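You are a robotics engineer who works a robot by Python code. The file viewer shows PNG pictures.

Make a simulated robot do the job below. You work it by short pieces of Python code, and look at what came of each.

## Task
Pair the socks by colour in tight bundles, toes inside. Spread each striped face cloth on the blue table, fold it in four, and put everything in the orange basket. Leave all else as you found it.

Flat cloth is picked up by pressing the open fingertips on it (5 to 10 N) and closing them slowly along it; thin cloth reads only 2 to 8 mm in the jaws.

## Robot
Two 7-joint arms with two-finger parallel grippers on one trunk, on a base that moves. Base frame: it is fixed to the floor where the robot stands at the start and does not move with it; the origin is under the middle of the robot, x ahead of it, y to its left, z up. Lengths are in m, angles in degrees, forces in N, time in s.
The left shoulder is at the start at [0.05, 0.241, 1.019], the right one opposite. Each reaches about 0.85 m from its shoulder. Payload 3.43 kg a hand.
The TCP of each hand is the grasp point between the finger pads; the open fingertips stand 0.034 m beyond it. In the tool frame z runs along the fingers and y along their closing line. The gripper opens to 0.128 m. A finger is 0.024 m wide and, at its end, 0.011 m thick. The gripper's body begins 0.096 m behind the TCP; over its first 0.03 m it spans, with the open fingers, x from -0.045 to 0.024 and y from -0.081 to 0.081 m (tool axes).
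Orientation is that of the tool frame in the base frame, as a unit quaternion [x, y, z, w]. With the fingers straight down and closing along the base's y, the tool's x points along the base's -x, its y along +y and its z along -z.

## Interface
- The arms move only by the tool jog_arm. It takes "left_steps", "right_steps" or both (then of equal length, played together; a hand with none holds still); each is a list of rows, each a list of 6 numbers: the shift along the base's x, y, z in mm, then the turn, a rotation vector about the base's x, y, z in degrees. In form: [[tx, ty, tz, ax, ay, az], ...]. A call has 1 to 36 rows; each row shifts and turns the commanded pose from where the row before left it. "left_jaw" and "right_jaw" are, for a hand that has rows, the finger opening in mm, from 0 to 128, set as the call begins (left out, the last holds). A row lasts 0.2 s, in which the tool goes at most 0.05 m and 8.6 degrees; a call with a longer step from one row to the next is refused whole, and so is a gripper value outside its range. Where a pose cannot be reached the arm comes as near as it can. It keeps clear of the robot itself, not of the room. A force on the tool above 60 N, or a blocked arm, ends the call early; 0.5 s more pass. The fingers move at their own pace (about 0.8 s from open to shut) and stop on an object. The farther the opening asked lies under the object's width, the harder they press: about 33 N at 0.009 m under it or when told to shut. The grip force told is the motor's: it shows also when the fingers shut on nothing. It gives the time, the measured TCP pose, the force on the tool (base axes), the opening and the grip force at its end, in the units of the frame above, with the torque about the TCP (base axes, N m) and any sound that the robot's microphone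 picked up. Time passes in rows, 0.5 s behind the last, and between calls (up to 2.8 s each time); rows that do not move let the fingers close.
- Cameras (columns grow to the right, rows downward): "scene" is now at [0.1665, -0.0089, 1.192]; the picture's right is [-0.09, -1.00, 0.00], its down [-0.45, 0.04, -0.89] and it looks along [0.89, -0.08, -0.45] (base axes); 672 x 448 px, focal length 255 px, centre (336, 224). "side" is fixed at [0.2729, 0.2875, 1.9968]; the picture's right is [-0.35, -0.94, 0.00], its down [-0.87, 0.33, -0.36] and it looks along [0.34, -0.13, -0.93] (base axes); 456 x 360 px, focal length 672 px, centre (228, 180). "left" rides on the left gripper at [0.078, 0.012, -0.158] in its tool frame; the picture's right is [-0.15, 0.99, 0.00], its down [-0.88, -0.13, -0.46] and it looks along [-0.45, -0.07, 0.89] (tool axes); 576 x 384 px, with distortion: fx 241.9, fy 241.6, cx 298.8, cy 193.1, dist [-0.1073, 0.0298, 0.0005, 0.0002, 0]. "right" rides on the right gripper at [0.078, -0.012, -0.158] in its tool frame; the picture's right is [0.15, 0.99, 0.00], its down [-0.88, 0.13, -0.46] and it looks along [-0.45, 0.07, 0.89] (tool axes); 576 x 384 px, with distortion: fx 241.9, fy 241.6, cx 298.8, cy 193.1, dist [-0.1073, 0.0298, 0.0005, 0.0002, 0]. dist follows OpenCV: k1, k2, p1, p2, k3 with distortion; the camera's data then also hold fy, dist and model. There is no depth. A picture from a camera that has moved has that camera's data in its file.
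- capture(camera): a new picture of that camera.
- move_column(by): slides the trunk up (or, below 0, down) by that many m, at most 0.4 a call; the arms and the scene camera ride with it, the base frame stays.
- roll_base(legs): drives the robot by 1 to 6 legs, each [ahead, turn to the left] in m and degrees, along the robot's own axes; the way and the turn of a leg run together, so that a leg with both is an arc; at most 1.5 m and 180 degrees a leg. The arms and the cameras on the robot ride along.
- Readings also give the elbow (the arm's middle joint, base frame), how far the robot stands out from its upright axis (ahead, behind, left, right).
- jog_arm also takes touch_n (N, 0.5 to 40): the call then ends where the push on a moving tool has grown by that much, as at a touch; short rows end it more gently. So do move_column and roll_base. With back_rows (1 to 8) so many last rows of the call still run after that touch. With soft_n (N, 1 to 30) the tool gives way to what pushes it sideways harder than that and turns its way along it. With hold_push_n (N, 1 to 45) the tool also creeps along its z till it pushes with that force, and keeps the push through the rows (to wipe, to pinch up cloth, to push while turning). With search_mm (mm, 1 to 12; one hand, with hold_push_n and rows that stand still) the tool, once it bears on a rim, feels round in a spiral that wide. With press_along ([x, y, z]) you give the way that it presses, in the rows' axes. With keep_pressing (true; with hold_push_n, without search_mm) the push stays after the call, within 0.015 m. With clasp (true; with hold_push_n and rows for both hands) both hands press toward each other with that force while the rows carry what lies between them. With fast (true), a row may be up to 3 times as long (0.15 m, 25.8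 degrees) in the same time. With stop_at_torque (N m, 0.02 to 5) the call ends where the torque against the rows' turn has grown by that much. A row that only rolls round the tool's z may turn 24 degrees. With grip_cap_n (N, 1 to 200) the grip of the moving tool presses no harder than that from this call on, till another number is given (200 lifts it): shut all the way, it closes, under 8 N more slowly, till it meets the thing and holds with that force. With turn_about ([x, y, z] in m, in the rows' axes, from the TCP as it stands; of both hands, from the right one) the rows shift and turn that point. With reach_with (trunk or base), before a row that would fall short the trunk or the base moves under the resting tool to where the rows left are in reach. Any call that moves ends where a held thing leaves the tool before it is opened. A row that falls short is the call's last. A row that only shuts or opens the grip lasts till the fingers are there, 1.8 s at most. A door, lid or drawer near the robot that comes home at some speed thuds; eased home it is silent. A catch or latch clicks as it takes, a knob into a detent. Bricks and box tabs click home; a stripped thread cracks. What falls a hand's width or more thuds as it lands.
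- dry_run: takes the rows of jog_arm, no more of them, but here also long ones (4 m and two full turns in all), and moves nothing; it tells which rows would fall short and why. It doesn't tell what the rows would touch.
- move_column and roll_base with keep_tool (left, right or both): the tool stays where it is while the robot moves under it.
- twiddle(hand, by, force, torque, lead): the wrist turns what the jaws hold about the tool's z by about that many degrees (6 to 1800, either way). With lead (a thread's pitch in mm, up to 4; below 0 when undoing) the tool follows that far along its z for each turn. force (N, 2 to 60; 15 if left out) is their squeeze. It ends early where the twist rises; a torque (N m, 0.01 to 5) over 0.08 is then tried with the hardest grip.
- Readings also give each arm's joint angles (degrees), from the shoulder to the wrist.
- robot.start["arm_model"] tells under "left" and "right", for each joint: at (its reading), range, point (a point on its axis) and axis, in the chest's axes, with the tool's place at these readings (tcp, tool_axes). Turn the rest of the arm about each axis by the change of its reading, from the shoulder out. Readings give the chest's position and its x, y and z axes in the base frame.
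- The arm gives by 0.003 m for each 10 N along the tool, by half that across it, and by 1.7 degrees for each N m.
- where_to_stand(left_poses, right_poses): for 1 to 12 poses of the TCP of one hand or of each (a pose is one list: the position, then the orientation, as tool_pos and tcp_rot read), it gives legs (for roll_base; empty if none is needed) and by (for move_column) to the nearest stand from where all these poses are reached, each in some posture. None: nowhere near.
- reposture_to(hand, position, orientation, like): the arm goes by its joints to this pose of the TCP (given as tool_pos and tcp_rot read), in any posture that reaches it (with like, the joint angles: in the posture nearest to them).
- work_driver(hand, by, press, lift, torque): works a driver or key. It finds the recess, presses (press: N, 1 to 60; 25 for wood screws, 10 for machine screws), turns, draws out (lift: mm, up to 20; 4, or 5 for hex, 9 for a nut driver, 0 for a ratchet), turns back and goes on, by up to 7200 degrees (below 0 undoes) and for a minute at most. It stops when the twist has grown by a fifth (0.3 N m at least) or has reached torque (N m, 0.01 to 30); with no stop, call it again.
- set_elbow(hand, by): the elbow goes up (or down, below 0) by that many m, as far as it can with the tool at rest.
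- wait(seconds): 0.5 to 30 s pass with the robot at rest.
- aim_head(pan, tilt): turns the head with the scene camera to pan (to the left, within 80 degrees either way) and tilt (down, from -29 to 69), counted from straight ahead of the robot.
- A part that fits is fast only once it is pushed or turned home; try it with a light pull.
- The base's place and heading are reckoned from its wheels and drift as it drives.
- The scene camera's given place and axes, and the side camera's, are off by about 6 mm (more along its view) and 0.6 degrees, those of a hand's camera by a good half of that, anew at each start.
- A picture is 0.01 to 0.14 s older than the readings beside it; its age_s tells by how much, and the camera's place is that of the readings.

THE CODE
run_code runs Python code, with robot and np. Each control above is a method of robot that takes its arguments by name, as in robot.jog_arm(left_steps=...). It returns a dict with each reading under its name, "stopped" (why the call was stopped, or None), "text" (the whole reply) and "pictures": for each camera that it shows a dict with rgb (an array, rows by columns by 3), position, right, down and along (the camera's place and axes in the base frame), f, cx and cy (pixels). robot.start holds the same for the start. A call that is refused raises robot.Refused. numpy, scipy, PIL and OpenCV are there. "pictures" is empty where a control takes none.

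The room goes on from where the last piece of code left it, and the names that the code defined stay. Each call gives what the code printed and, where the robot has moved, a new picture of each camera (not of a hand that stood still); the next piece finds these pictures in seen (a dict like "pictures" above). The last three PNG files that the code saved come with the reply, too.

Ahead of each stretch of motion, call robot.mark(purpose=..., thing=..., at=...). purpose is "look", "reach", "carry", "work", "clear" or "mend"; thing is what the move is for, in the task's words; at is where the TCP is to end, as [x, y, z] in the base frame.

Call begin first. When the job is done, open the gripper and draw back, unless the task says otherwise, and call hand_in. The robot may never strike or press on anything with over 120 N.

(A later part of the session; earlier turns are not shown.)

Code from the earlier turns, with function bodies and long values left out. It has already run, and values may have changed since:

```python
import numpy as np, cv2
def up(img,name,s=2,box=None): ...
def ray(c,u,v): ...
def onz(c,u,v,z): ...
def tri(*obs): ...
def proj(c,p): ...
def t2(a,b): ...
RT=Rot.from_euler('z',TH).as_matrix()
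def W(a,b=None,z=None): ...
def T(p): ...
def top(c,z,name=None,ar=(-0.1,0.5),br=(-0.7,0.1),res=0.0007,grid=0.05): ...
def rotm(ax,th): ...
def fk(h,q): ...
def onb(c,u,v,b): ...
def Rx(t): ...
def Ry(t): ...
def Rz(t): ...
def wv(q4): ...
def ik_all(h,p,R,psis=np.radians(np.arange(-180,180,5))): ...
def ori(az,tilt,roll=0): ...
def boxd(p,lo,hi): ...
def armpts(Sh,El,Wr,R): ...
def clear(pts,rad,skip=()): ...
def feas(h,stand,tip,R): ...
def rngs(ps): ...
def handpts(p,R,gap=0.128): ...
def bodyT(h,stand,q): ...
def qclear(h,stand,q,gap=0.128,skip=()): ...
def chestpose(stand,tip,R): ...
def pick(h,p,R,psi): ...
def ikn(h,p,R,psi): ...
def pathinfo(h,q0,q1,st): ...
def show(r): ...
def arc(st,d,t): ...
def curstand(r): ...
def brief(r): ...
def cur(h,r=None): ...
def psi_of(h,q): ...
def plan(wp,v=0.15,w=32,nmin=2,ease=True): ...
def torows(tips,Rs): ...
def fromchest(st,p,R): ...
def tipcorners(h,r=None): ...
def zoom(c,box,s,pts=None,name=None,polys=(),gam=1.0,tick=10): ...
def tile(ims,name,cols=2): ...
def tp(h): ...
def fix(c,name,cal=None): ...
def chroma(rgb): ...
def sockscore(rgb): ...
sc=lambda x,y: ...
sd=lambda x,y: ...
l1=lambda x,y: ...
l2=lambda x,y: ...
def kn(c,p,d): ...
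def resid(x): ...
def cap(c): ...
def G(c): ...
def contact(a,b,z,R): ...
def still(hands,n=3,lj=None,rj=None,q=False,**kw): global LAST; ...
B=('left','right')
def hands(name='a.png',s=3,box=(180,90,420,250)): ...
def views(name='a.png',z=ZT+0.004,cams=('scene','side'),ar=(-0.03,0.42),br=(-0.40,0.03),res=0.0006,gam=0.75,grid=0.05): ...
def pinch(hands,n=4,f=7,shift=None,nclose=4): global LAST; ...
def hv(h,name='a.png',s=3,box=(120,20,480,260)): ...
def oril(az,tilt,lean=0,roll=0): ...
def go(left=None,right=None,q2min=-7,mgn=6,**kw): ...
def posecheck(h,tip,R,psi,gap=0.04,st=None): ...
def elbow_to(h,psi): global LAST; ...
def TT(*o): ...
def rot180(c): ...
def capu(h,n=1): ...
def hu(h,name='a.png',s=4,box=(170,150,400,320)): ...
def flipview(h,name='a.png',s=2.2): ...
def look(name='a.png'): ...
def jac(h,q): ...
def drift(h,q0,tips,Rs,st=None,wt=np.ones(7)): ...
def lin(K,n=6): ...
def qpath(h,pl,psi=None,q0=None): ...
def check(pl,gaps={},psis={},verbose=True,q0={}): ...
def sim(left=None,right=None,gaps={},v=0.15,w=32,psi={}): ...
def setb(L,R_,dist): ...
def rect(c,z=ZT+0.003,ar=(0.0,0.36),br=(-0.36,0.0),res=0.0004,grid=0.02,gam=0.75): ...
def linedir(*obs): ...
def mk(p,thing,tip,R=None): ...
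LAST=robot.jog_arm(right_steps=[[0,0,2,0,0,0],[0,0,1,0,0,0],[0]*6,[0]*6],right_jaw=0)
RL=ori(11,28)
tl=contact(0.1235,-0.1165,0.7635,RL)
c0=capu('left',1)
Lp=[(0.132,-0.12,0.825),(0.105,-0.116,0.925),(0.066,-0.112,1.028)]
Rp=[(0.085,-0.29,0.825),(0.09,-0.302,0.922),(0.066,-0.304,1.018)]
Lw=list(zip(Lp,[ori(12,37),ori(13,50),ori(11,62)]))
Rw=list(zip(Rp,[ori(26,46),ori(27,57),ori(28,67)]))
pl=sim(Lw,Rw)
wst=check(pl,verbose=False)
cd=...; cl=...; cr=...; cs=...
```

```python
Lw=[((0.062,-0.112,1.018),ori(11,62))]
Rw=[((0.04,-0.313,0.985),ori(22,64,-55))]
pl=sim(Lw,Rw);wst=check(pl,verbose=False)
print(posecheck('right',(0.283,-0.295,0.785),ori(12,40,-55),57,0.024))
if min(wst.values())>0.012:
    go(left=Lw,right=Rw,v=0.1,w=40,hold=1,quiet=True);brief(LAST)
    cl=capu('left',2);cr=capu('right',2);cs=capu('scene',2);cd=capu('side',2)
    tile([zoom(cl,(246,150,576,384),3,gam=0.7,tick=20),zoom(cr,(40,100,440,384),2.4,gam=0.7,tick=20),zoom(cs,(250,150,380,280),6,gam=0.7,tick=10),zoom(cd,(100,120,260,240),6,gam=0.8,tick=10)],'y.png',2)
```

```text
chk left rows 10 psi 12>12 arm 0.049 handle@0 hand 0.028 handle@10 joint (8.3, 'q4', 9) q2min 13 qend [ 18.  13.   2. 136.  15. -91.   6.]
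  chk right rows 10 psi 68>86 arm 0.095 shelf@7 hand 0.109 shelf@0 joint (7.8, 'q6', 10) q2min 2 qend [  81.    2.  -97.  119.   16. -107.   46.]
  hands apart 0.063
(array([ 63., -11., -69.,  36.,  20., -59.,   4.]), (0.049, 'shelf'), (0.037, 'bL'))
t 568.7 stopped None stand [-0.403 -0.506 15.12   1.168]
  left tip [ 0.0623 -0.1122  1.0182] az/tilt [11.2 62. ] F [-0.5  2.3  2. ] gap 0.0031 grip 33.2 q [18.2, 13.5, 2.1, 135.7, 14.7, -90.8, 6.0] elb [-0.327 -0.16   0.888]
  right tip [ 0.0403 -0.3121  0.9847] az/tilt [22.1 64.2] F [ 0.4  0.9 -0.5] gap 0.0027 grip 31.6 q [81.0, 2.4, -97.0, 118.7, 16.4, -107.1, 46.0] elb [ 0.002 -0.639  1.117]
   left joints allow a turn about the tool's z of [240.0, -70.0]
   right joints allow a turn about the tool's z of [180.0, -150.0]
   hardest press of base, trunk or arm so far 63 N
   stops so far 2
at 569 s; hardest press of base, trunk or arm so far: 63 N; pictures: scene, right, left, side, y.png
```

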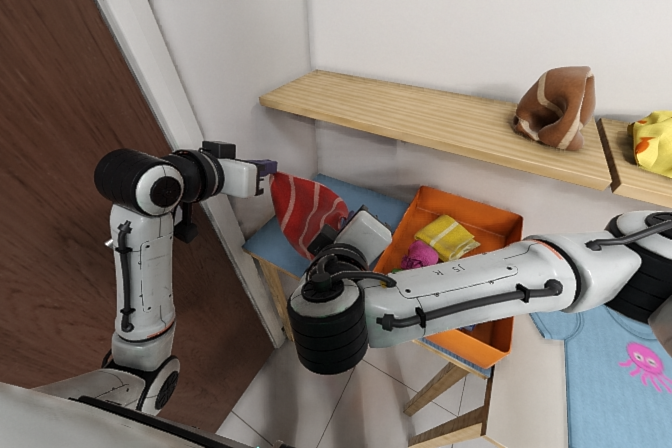

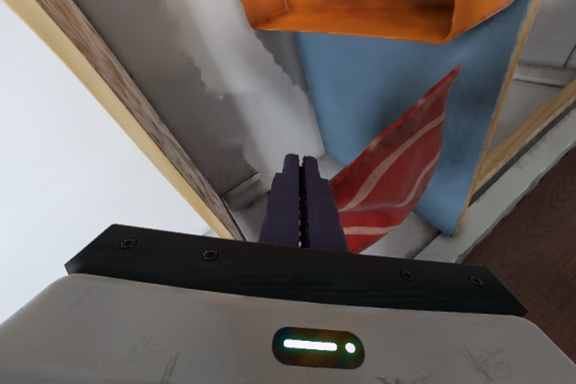

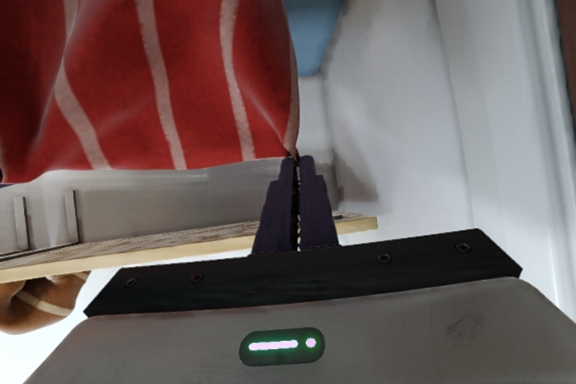

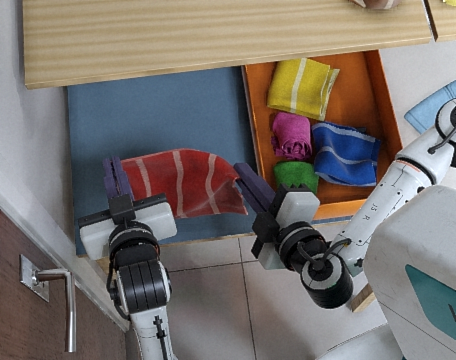

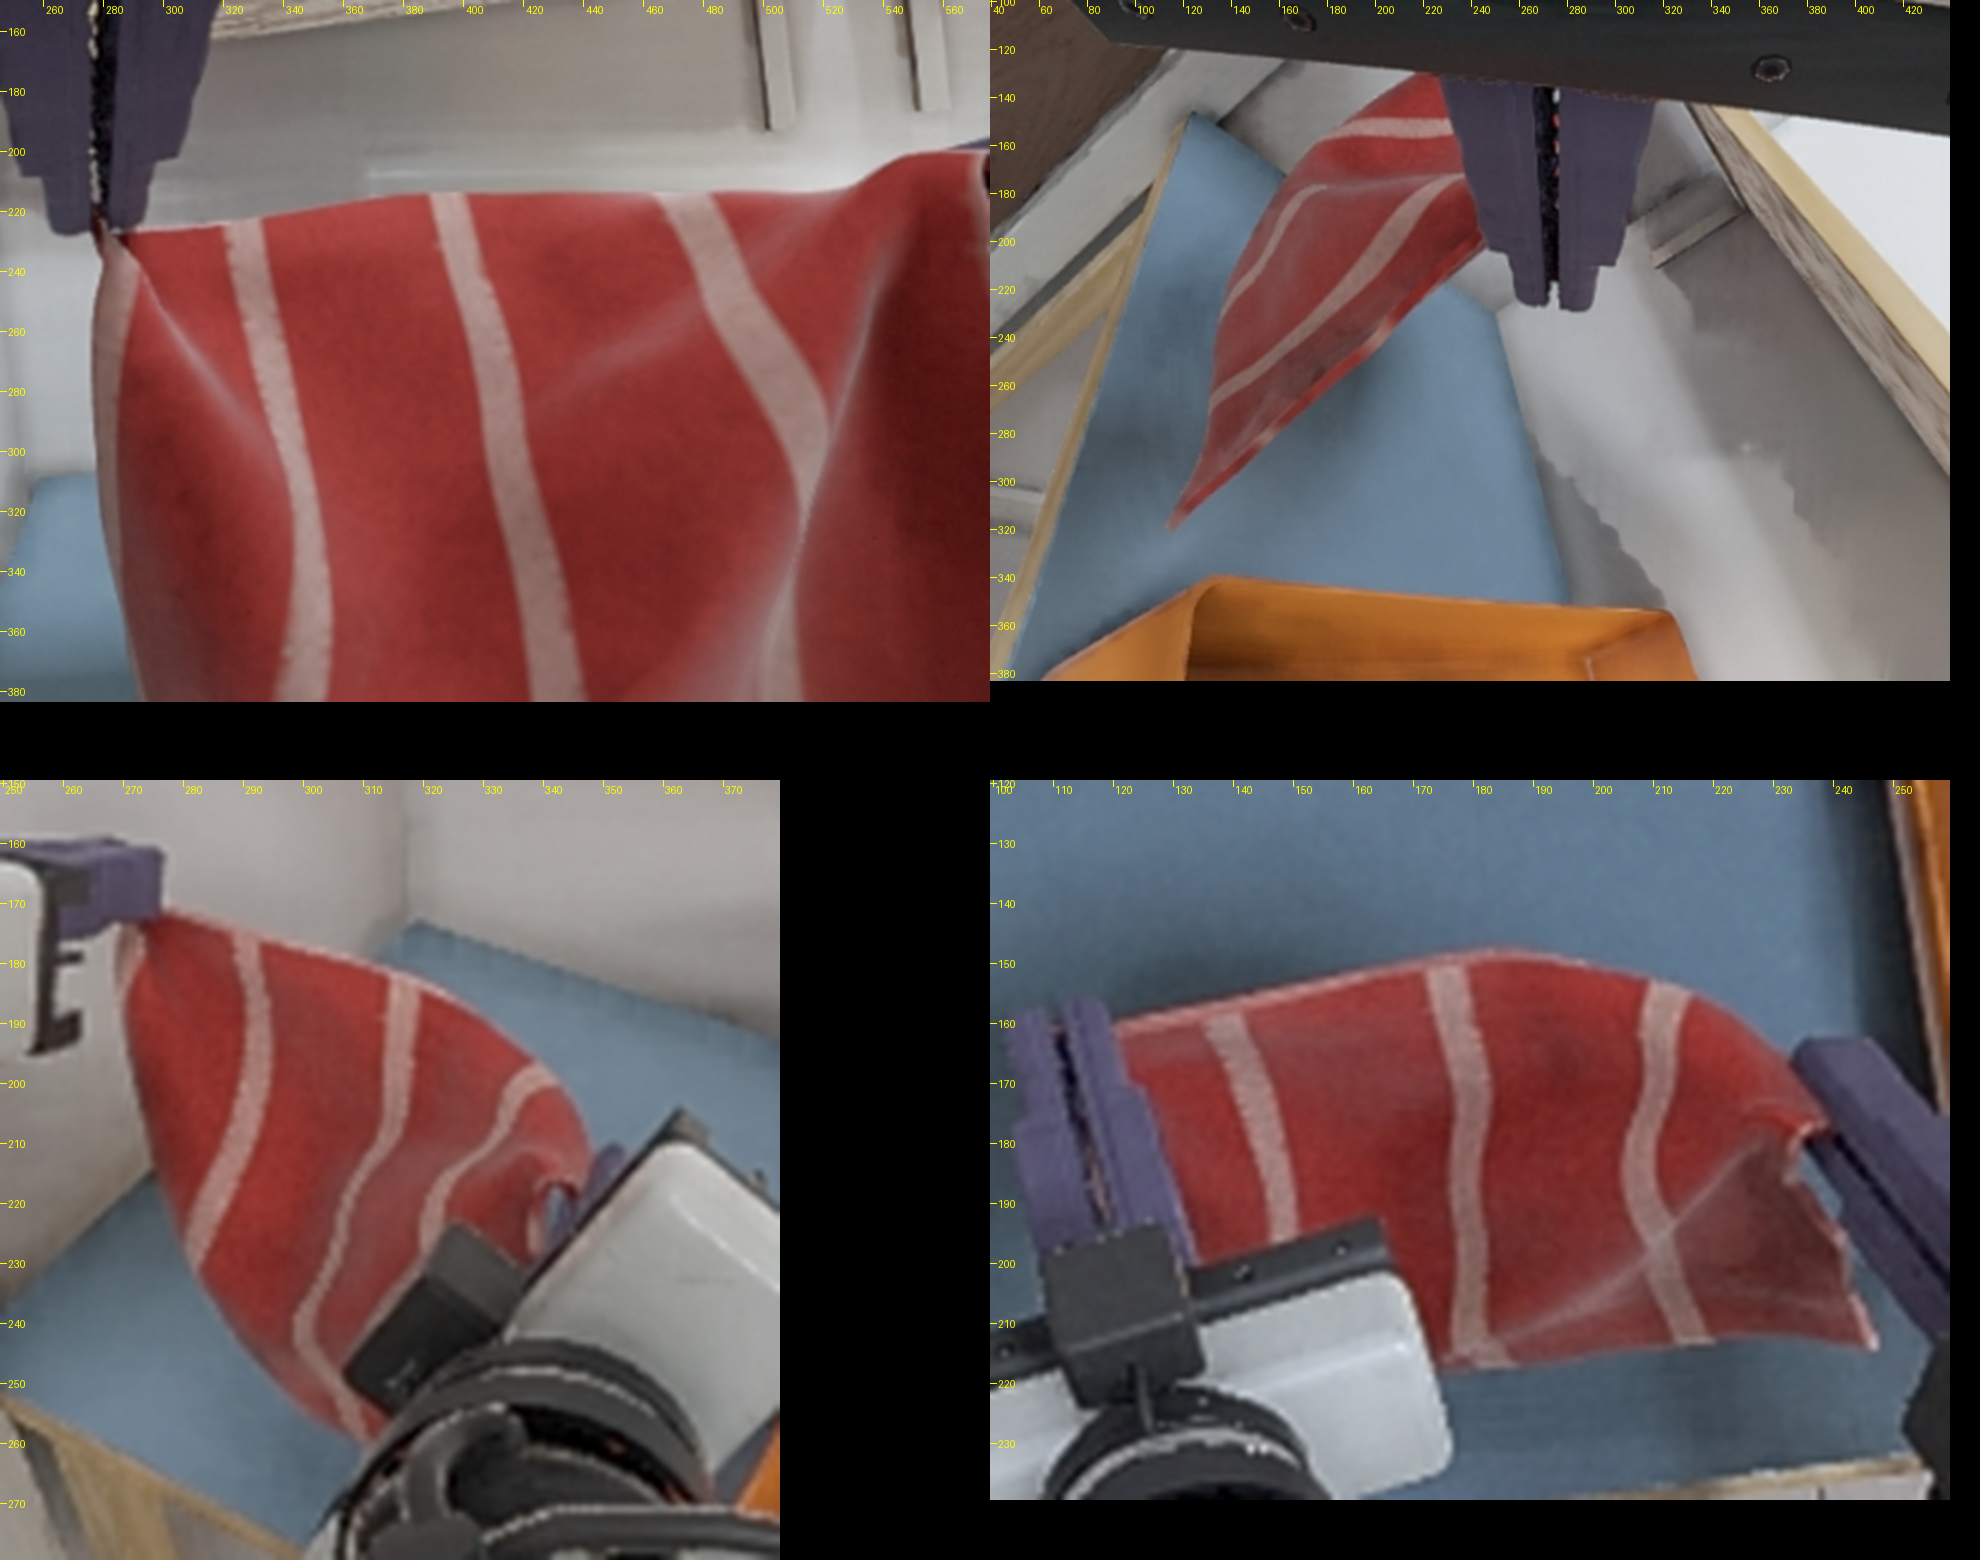

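```python
Lw=[((0.064,-0.100,1.022),ori(24,62))]
Rw=[((0.048,-0.313,0.990),ori(22,65,-55))]
pl=sim(Lw,Rw);wst=check(pl,verbose=False)
if min(wst.values())>0.012:
    go(left=Lw,right=Rw,v=0.1,hold=1,quiet=True);brief(LAST)
    cl=capu('left',2);cr=capu('right',2);cs=capu('scene',2);cd=capu('side',2)
    tile([zoom(cl,(246,150,576,384),3,gam=0.7,tick=20),zoom(cr,(40,100,440,384),2.4,gam=0.7,tick=20),zoom(cs,(250,150,380,280),6,gam=0.7,tick=10),zoom(cd,(80,120,260,240),5.4,gam=0.8,tick=10)],'y.png',2)
```

```text
chk left rows 4 psi 12>11 arm 0.051 handle@0 hand 0.029 handle@0 joint (8.2, 'q4', 1) q2min 9 qend [ 21.   9.  -6. 135.  -5. -95.  15.]
  chk right rows 4 psi 86>87 arm 0.095 shelf@4 hand 0.132 bL@0 joint (7.9, 'q6', 0) q2min 2 qend [  82.    3.  -97.  119.   16. -106.   46.]
  hands apart 0.081
t 570.6 stopped None stand [-0.403 -0.506 15.126  1.168]
  left tip [ 0.0637 -0.0995  1.0216] az/tilt [24.1 62. ] F [-1.4  1.3  3. ] gap 0.0031 grip 33.0 q [21.0, 9.4, -6.2, 134.7, -4.7, -94.7, 14.8] elb [-0.306 -0.18   0.889]
  right tip [ 0.0482 -0.3134  0.9894] az/tilt [21.9 64.7] F [-2.1  2.6 -0.9] gap 0.0027 grip 31.8 q [81.6, 3.3, -96.7, 118.6, 16.3, -106.2, 45.3] elb [ 0.004 -0.644  1.12 ]
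   left joints allow a turn about the tool's z of [250.0, -50.0]
   right joints allow a turn about the tool's z of [180.0, -150.0]
   hardest press of base, trunk or arm so far 63 N
   stops so far 2
at 571 s; hardest press of base, trunk or arm so far: 63 N; pictures: scene, right, left, side, y.png
```

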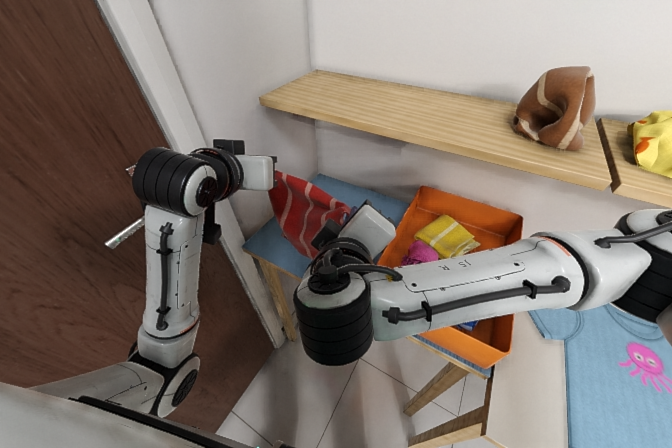

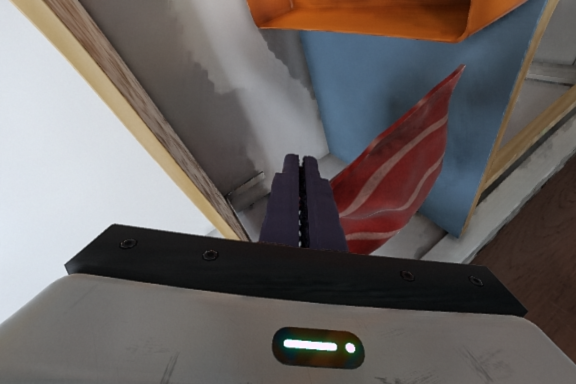

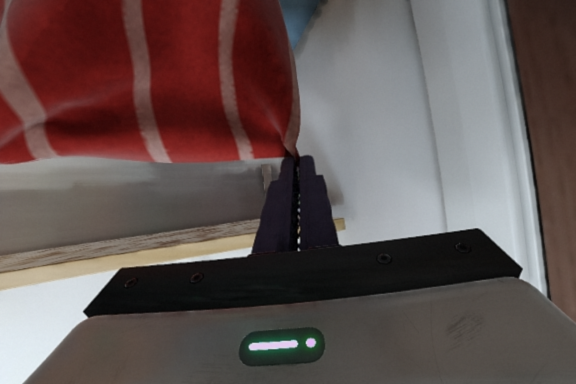

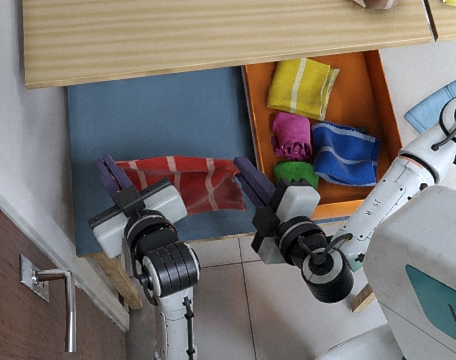

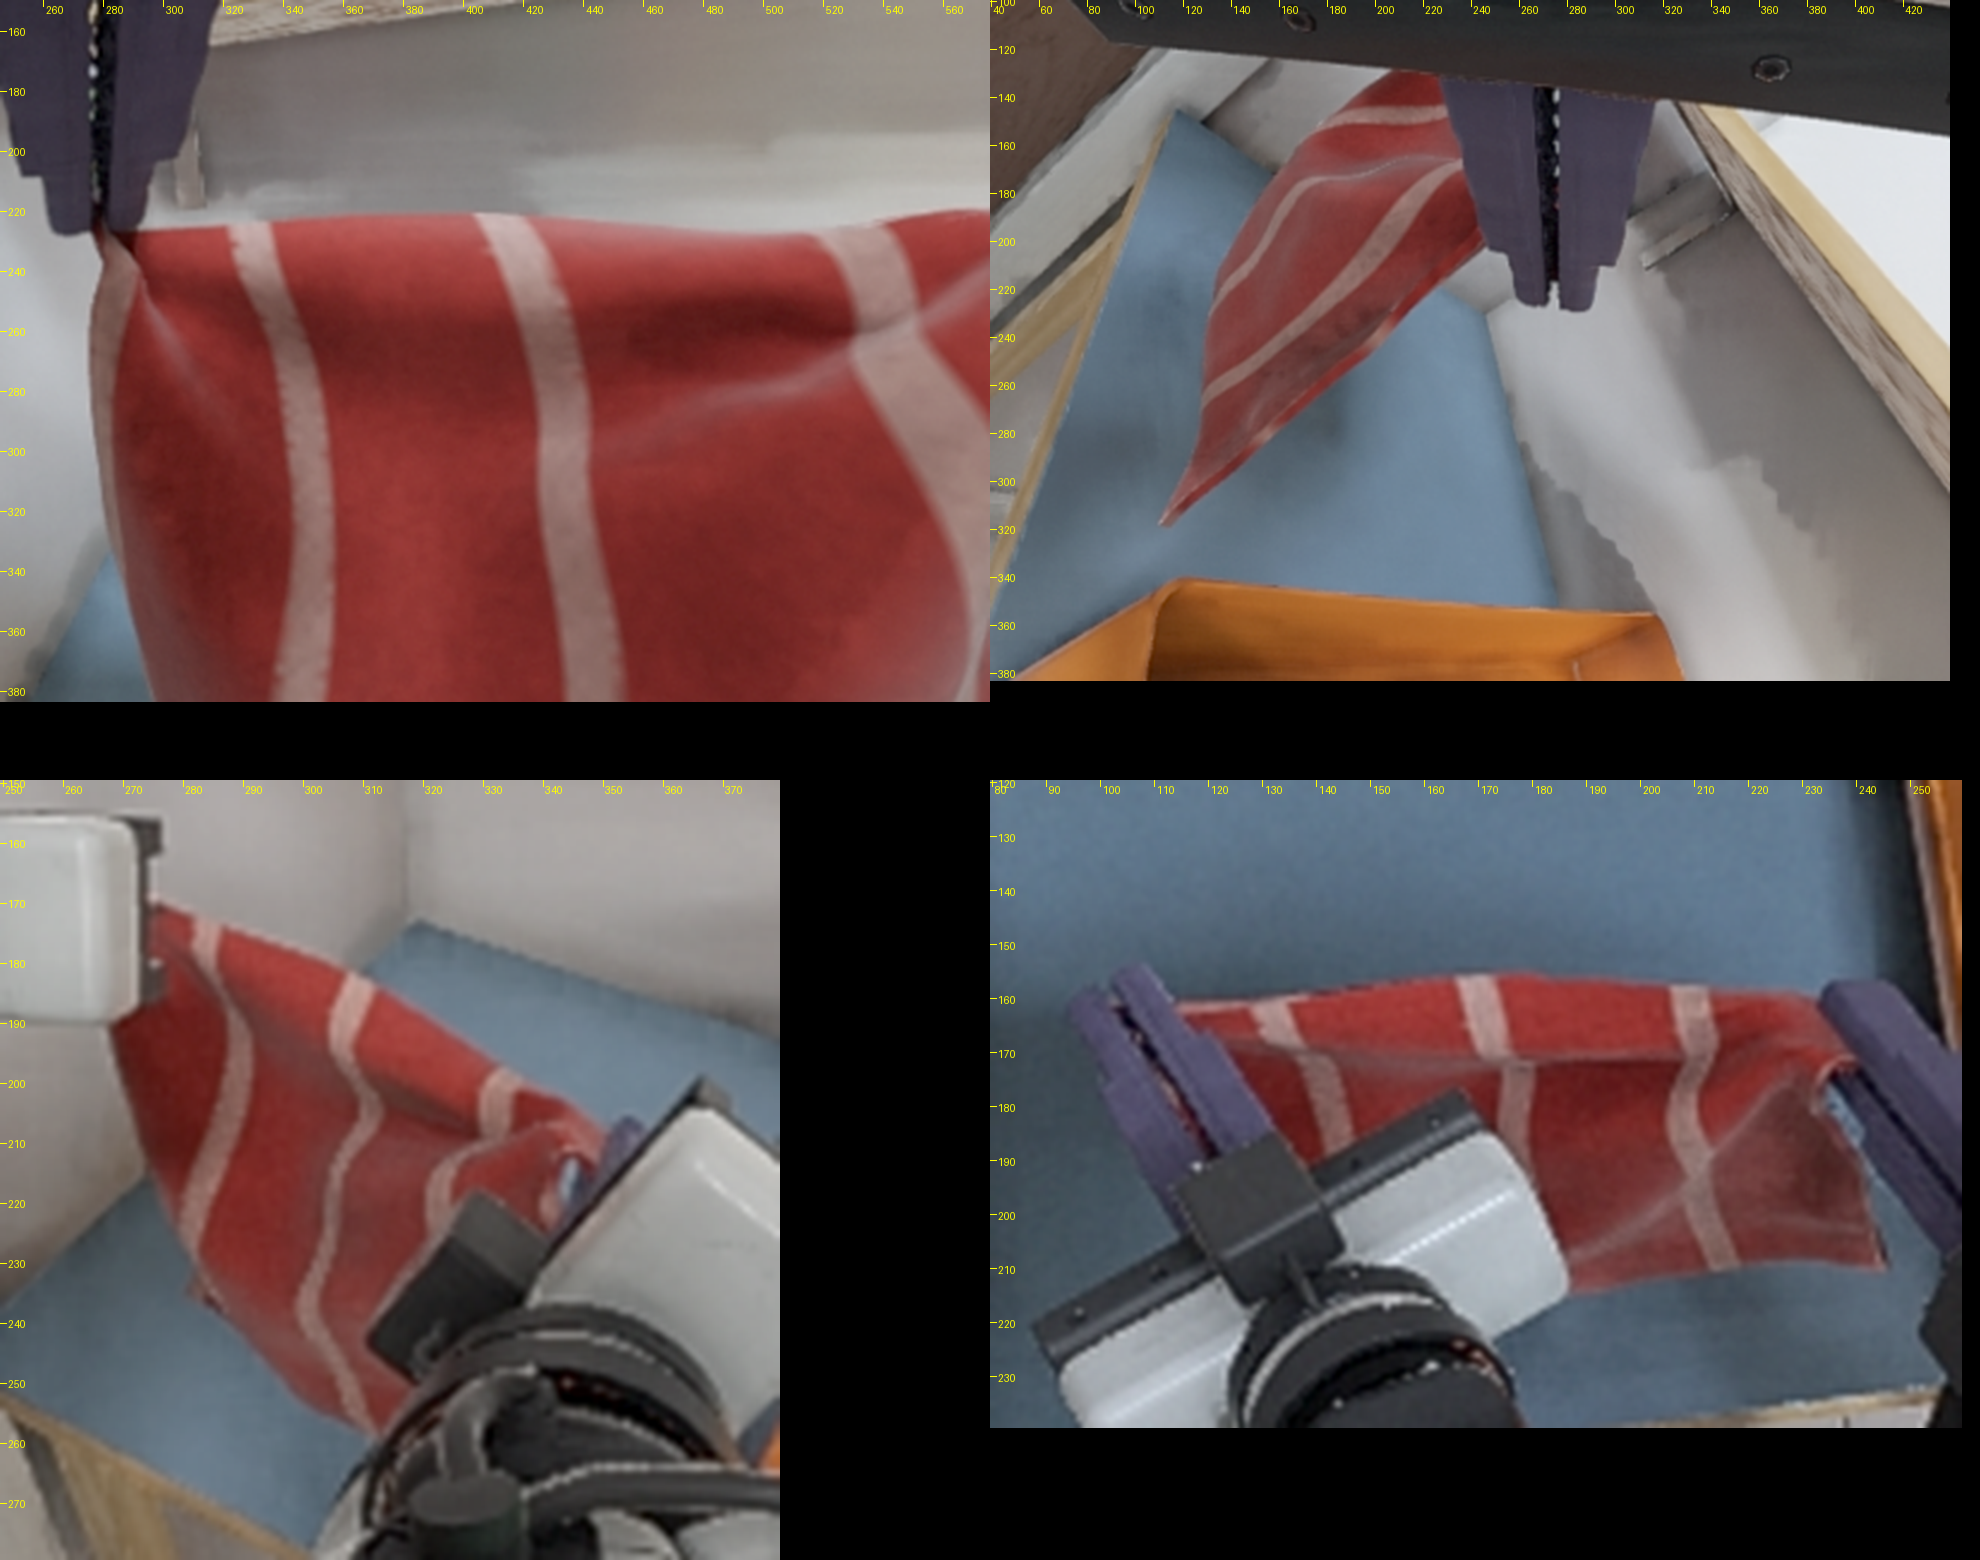

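```python
print(T(onz(cs,281,236,0.785)).round(3),TT((cd,245.5,209.5),(cr,111,318)))
Lp=[(0.068,-0.100,1.0),(0.094,-0.100,0.957),(0.153,-0.097,0.895),(0.224,-0.091,0.828),(0.284,-0.087,0.777)]
Rp=setb(Lp,[(0.056,0,0.972),(0.086,0,0.935),(0.147,0,0.882),(0.219,0,0.826),(0.279,0,0.787)],0.214)
Lw=list(zip(Lp,[ori(23,61),ori(21,57),ori(17,50),ori(13,43),ori(11,38)]));Rw=list(zip(Rp,[ori(22,64,-55),ori(20,60,-53),ori(17,53,-50),ori(14,45,-45),ori(12,40,-40)]))
go(left=Lw,right=Rw,dry=True,v=0.12,rj=24);
```

```text
[ 0.065 -0.089  0.785] (array([ 0.0311, -0.3271,  0.7954]), [0.001, 0.001])
  left q2 min 3.4 margins [ 84.  26. 137.   9. 154.  20. 157.]
  chk left rows 15 psi 11>11 arm 0.038 handle@14 hand 0.027 handle@2 joint (9.3, 'q4', 0) q2min 3 qend [ 52.   3. -10.  41.  10. -55.   0.]
  chk right rows 15 psi 87>79 arm 0.050 shelf@15 hand 0.027 bL@15 joint (8.8, 'q6', 0) q2min -7 qend [ 70.  -7. -89.  41.  36. -57.  28.]
  hands apart 0.058
  dry: every row is in reach
at 571 s; hardest press of base, trunk or arm so far: 63 N; pictures: scene, side
```

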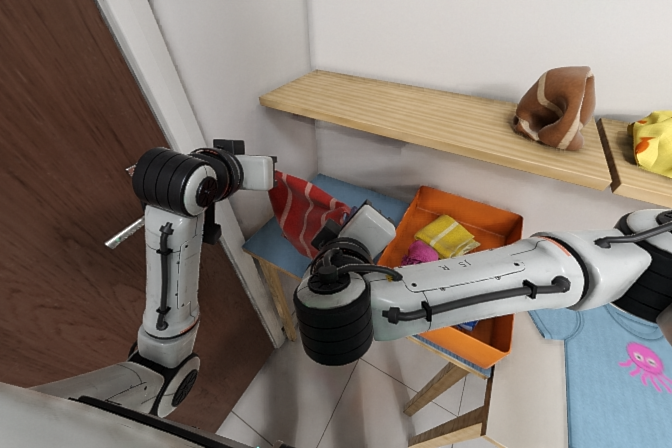

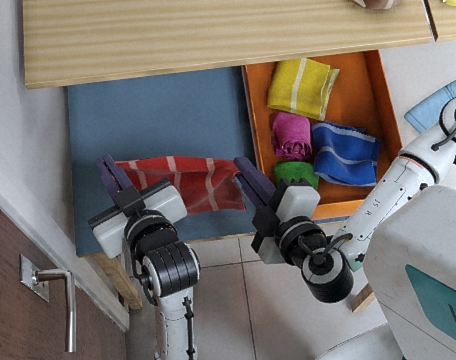

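```python
mk('work','red striped face cloth',Lw[-1][0],Lw[-1][1])
go(left=Lw,right=Rw,v=0.12,hold=1,quiet=True);brief(LAST);look('x.png')
cl=capu('left',2);cr=capu('right',2)
tile([zoom(cl,(200,130,576,384),2.6,gam=0.7,tick=20),zoom(cr,(20,60,380,384),2.6,gam=0.7,tick=20)],'y.png',2)
```

```text
t 574.5 stopped None stand [-0.403 -0.506 15.12   1.168]
  left tip [ 0.2847 -0.0874  0.7779] az/tilt [11.  38.4] F [0.1 1.7 2.8] gap 0.0031 grip 32.9 q [51.9, 3.3, -10.3, 41.9, 10.0, -54.8, 0.3] elb [-0.174 -0.179  0.993]
  right tip [ 0.2787 -0.3013  0.7874] az/tilt [11.9 40.3] F [-1.4  1.6 -0.2] gap 0.0027 grip 32.2 q [69.3, -7.0, -87.6, 41.9, 34.5, -57.8, 28.1] elb [-0.031 -0.595  1.061]
   left joints allow a turn about the tool's z of [190.0, -200.0]
   right joints allow a turn about the tool's z of [160.0, -210.0]
   hardest press of base, trunk or arm so far 63 N
   stops so far 2
at 575 s; hardest press of base, trunk or arm so far: 63 N; pictures: scene, right, left, side, x.png, y.png
```

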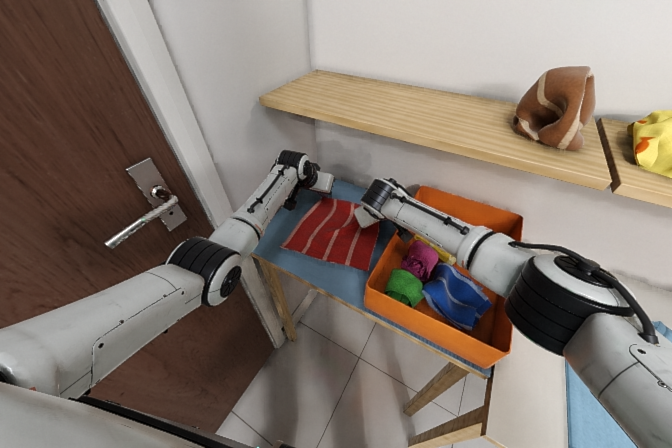

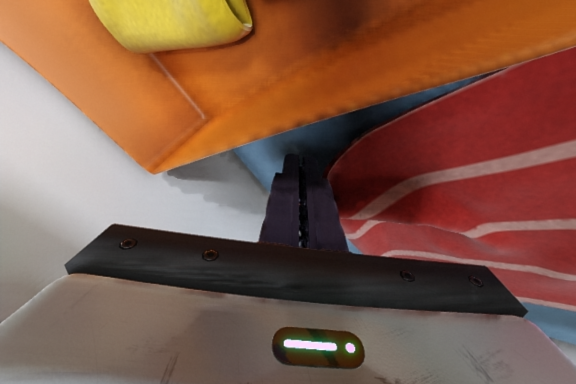

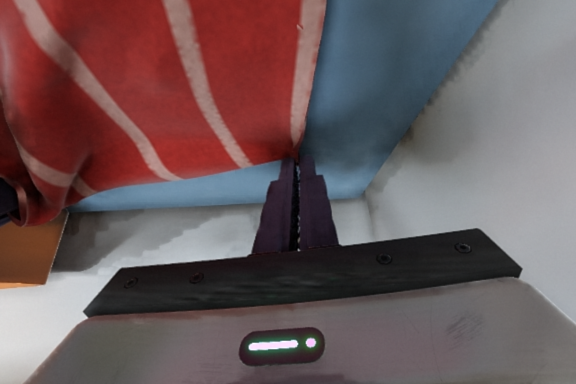

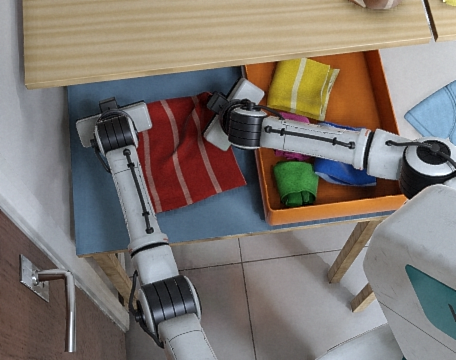

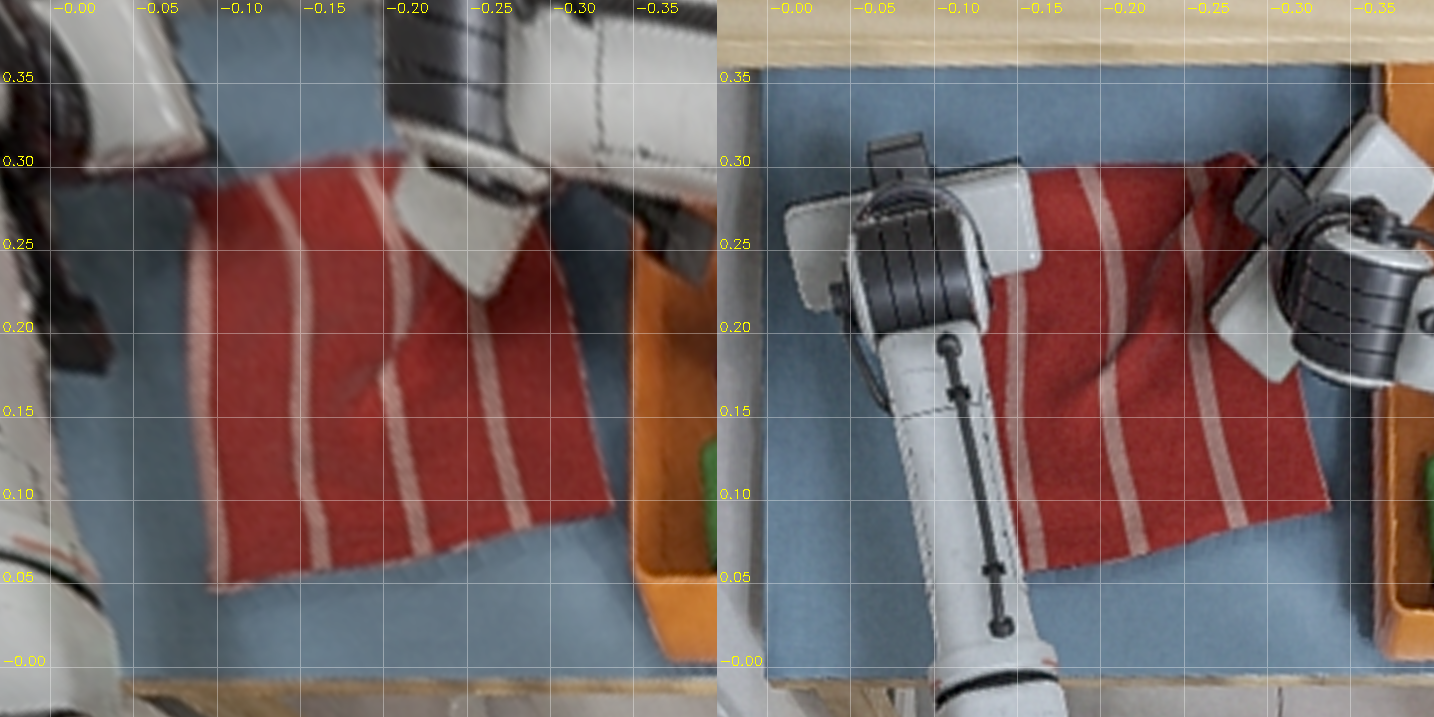

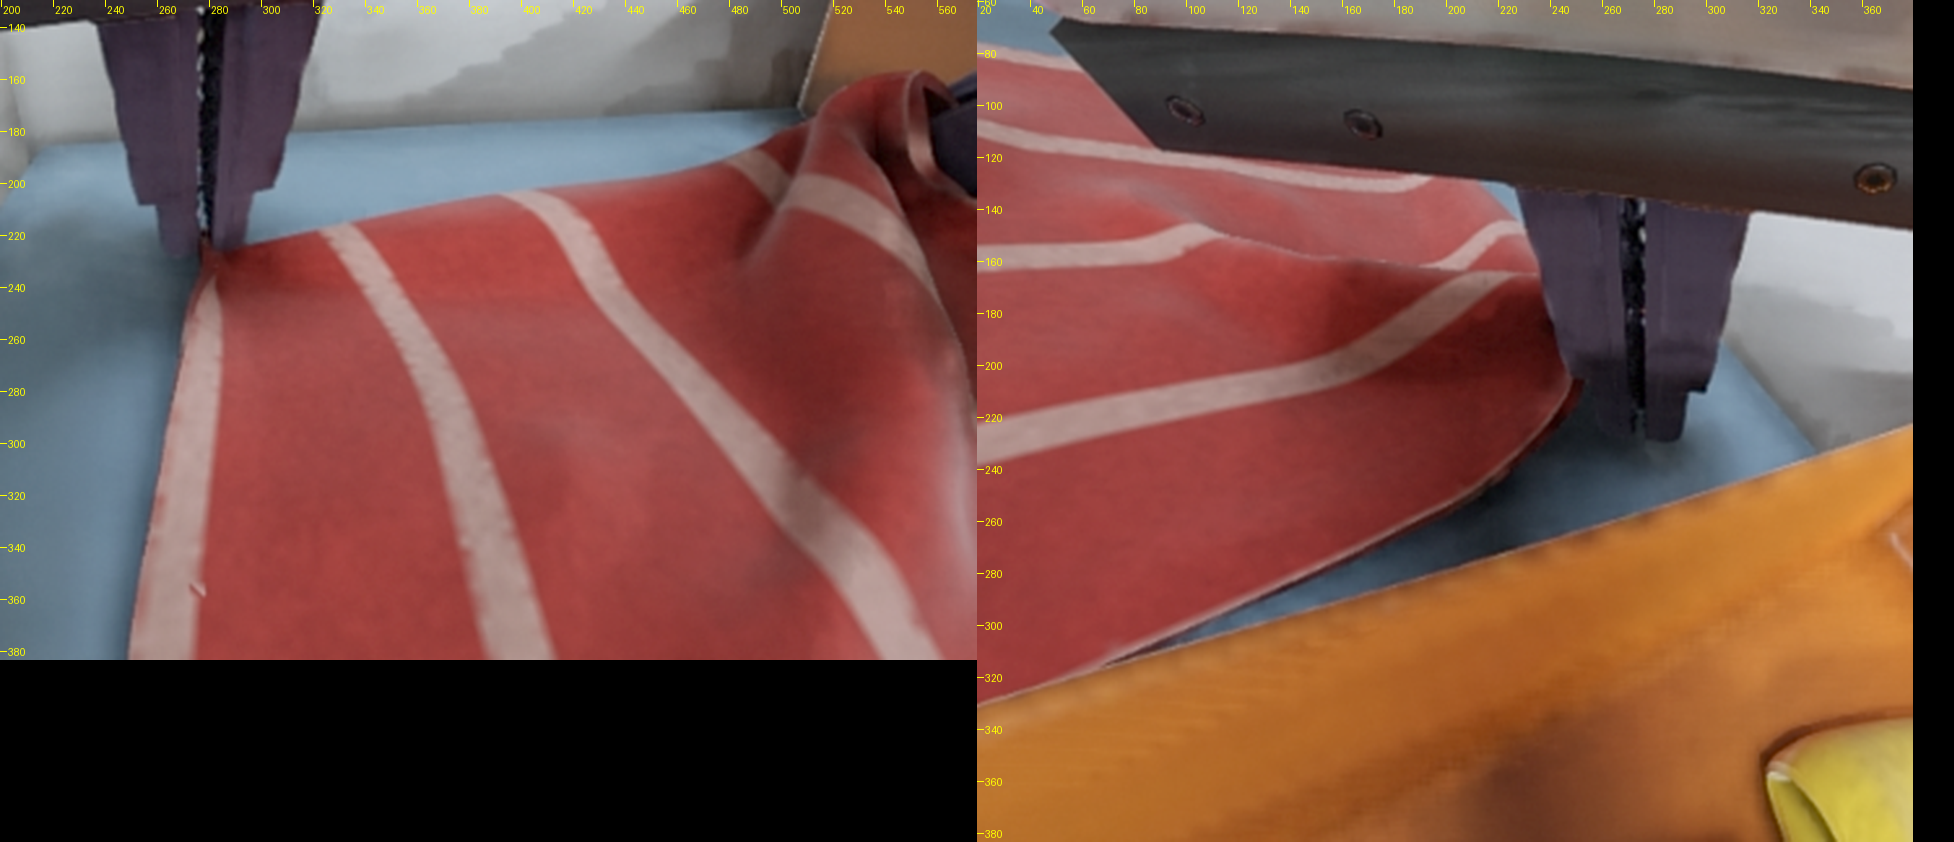

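```python
RL=ori(19,50);RR=ori(8,32)
tl=contact(0.057,-0.099,0.785,RL);tr=contact(0.102,-0.319,0.785,RR)
Lw=[((0.282,-0.086,0.792),ori(11,38)),((0.27,-0.087,0.812),ori(11,39)),((0.17,-0.094,0.822),ori(15,44)),(tl,RL)]
Rw=[((0.268,-0.324,0.798),ori(11,39,-38)),((0.245,-0.325,0.828),ori(10,38,-28)),((0.17,-0.321,0.822),ori(9,35,-10)),(tr,RR)]
pl=sim(Lw,Rw,gaps={'left':30,'right':26});wst=check(pl,{'left':30,'right':26},verbose=False)
if min(wst.values())>0.002:
    mk('clear','red striped face cloth',Rw[1][0],Rw[1][1])
    still(B,2,lj=26,rj=24,q=True)
    mk('reach','red striped face cloth',tl,RL)
    go(left=Lw,right=Rw,lj=30,rj=28,v=0.13,quiet=True);brief(LAST);look('x.png')
    cl=capu('left',2);cr=capu('right',2)
    tile([zoom(cl,(130,100,430,384),3,gam=0.7,tick=20),zoom(cr,(140,100,440,384),3,gam=0.7,tick=20)],'y.png',2)
```

```text
chk left rows 11 psi 11>14 arm 0.033 shelf@3 hand 0.031 wall@2 joint (26.4, 'q2', 0) q2min 3 qend [  0.  11.  -4. 115.   1. -65.  13.]
  chk right rows 11 psi 78>63 arm 0.042 shelf@3 hand 0.005 bL@2 joint (16.0, 'q2', 0) q2min -7 qend [ 59.   0. -80.  81.  26. -90.  83.]
  hands apart 0.043
t 578.4 stopped None stand [-0.403 -0.506 15.12   1.168]
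  left tip [ 0.0636 -0.0966  0.7941] az/tilt [19.1 50.3] F [1.5 2.2 1.5] gap 0.0299 grip 0.1 q [0.2, 11.3, -4.3, 115.0, 1.0, -64.8, 13.1] elb [-0.413 -0.197  0.863]
  right tip [ 0.1113 -0.3173  0.7908] az/tilt [ 8.4 32. ] F [ 0.4  1.1 -0.9] gap 0.0279 grip 0.1 q [60.1, 0.7, -81.2, 81.0, 27.4, -89.1, 83.8] elb [-0.035 -0.639  1.016]
   left joints allow a turn about the tool's z of [290.0, -30.0]
   right joints allow a turn about the tool's z of [120.0, -280.0]
   hardest press of base, trunk or arm so far 63 N
   stops so far 2
at 578 s; hardest press of base, trunk or arm so far: 63 N; pictures: scene, right, left, side, x.png, y.png
```

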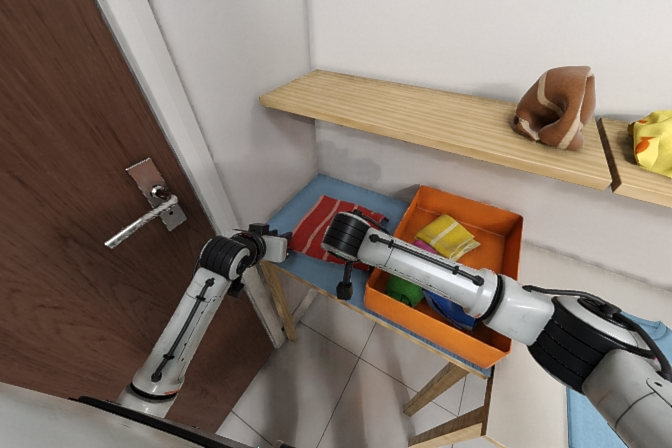

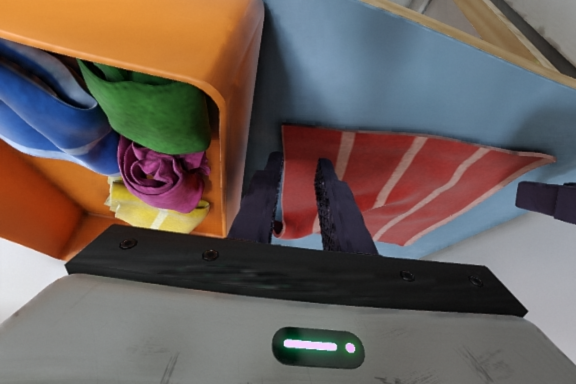

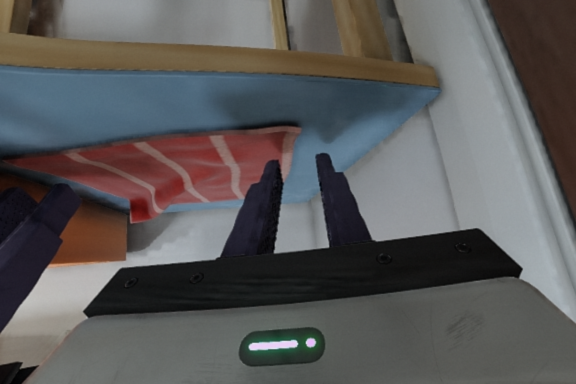

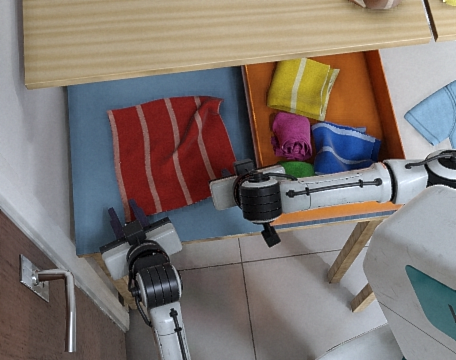

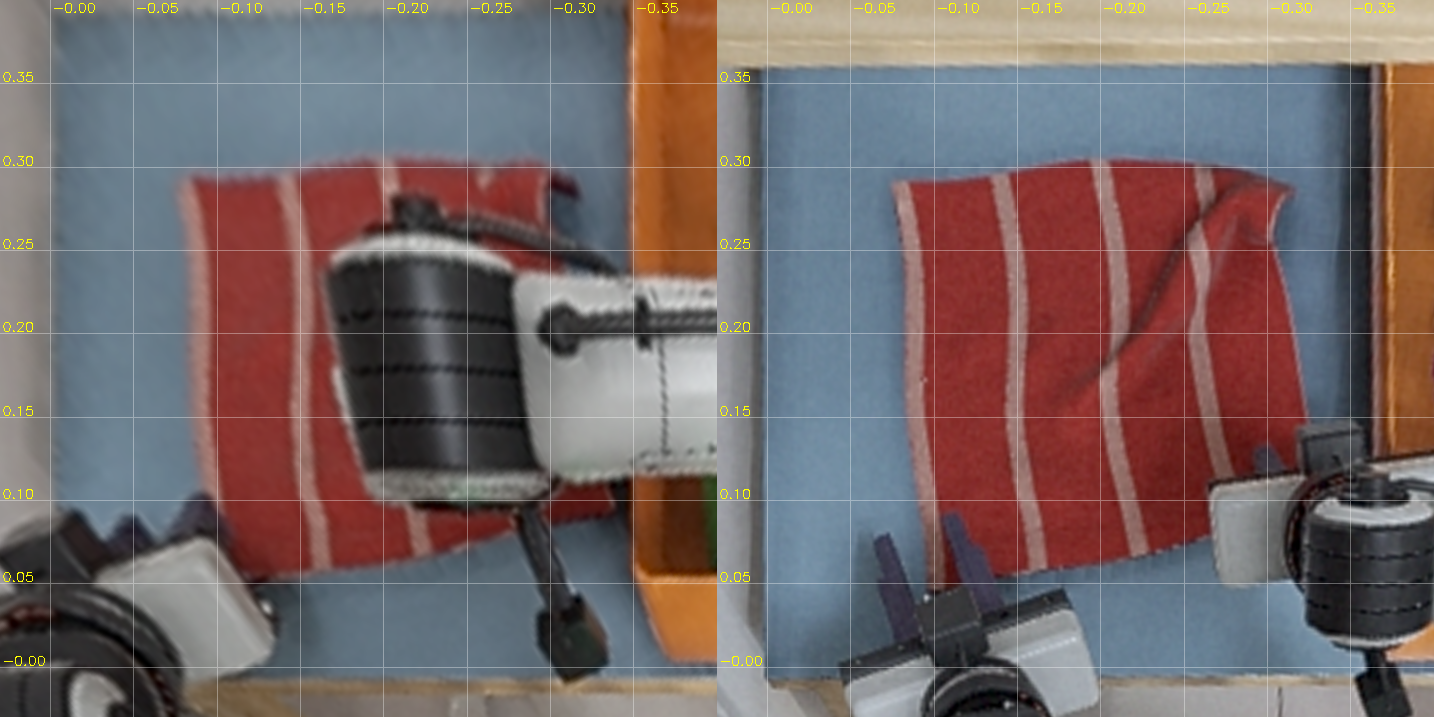

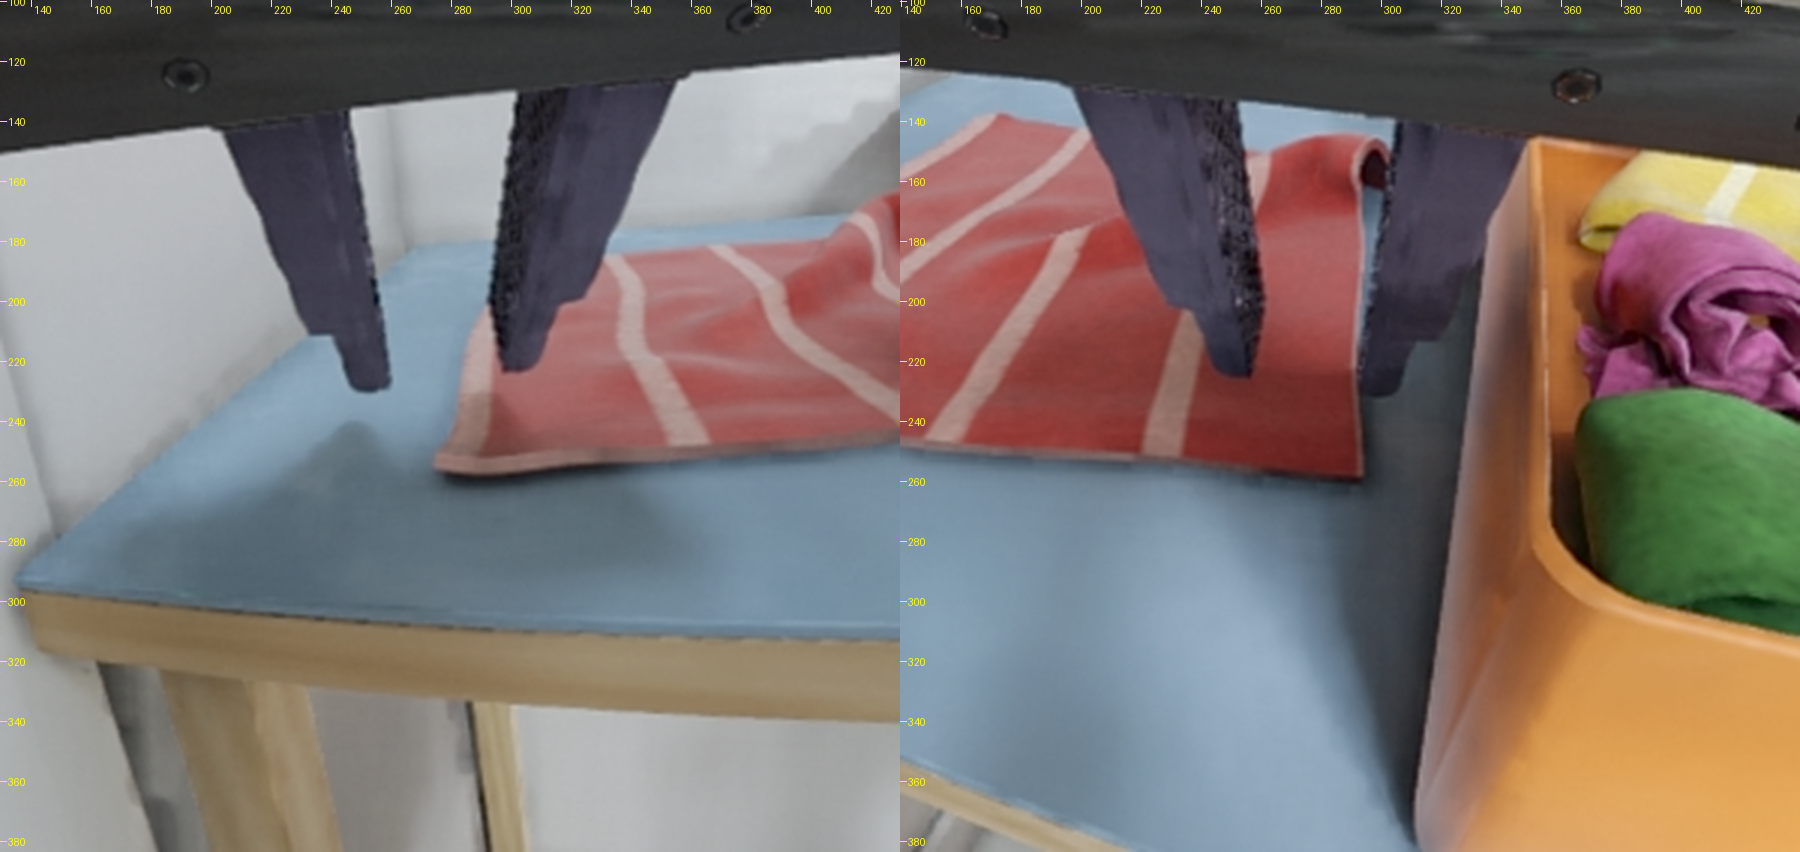

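```python
print(T(onz(cl,274,252,0.765)).round(4),T(onz(cr,294,258,0.764)).round(4))
tr=contact(0.107,-0.3165,0.7635,RR)
mk('work','red striped face cloth',contact(0.06,-0.318,0.7635,RR),RR)
go(right=[(tr,RR)],v=0.08,quiet=True)
still(['right'],2,hold_push_n=4,press_along=[0,0,-1],q=True)
d=RT@np.array([-0.047,-0.002,0])*1000
LAST=robot.jog_arm(right_steps=[[float(x) for x in np.r_[d*k,0,0,0]] for k in (0.1,0.2,0.25,0.25,0.2)],hold_push_n=4,press_along=[0,0,-1]);brief(LAST)
t0,_=cur('right')
go(right=[(t0+[0,0,0.016],ori(4,32))],v=0.08,quiet=True)
look('x.png');cl=capu('left',2);cr=capu('right',2)
tile([zoom(cl,(130,100,430,384),3,gam=0.7,tick=20),zoom(cr,(140,100,440,384),3,gam=0.7,tick=20)],'y.png',2)
```

```text
[ 0.0505 -0.0946  0.765 ] [ 0.0933 -0.3381  0.764 ]
t 581.2 stopped None stand [-0.403 -0.506 15.12   1.168]
  left tip [ 0.0637 -0.0968  0.7941] az/tilt [19.1 50.3] F [1.4 2.1 1.6] gap 0.0299 grip 0.0 q [0.3, 11.3, -4.3, 114.9, 1.0, -64.9, 13.1] elb [-0.412 -0.197  0.863]
  right tip [ 0.0701 -0.3173  0.7694] az/tilt [ 7.8 32.6] F [3.2 0.  2.5] gap 0.0275 grip 0.0 q [55.8, -0.4, -83.8, 84.9, 22.8, -92.1, 88.4] elb [-0.049 -0.636  0.995]
   right joints allow a turn about the tool's z of [110.0, -290.0]
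   hardest press of base, trunk or arm so far 63 N
   stops so far 2
at 582 s; hardest press of base, trunk or arm so far: 63 N; pictures: scene, right, side, x.png, y.png
```

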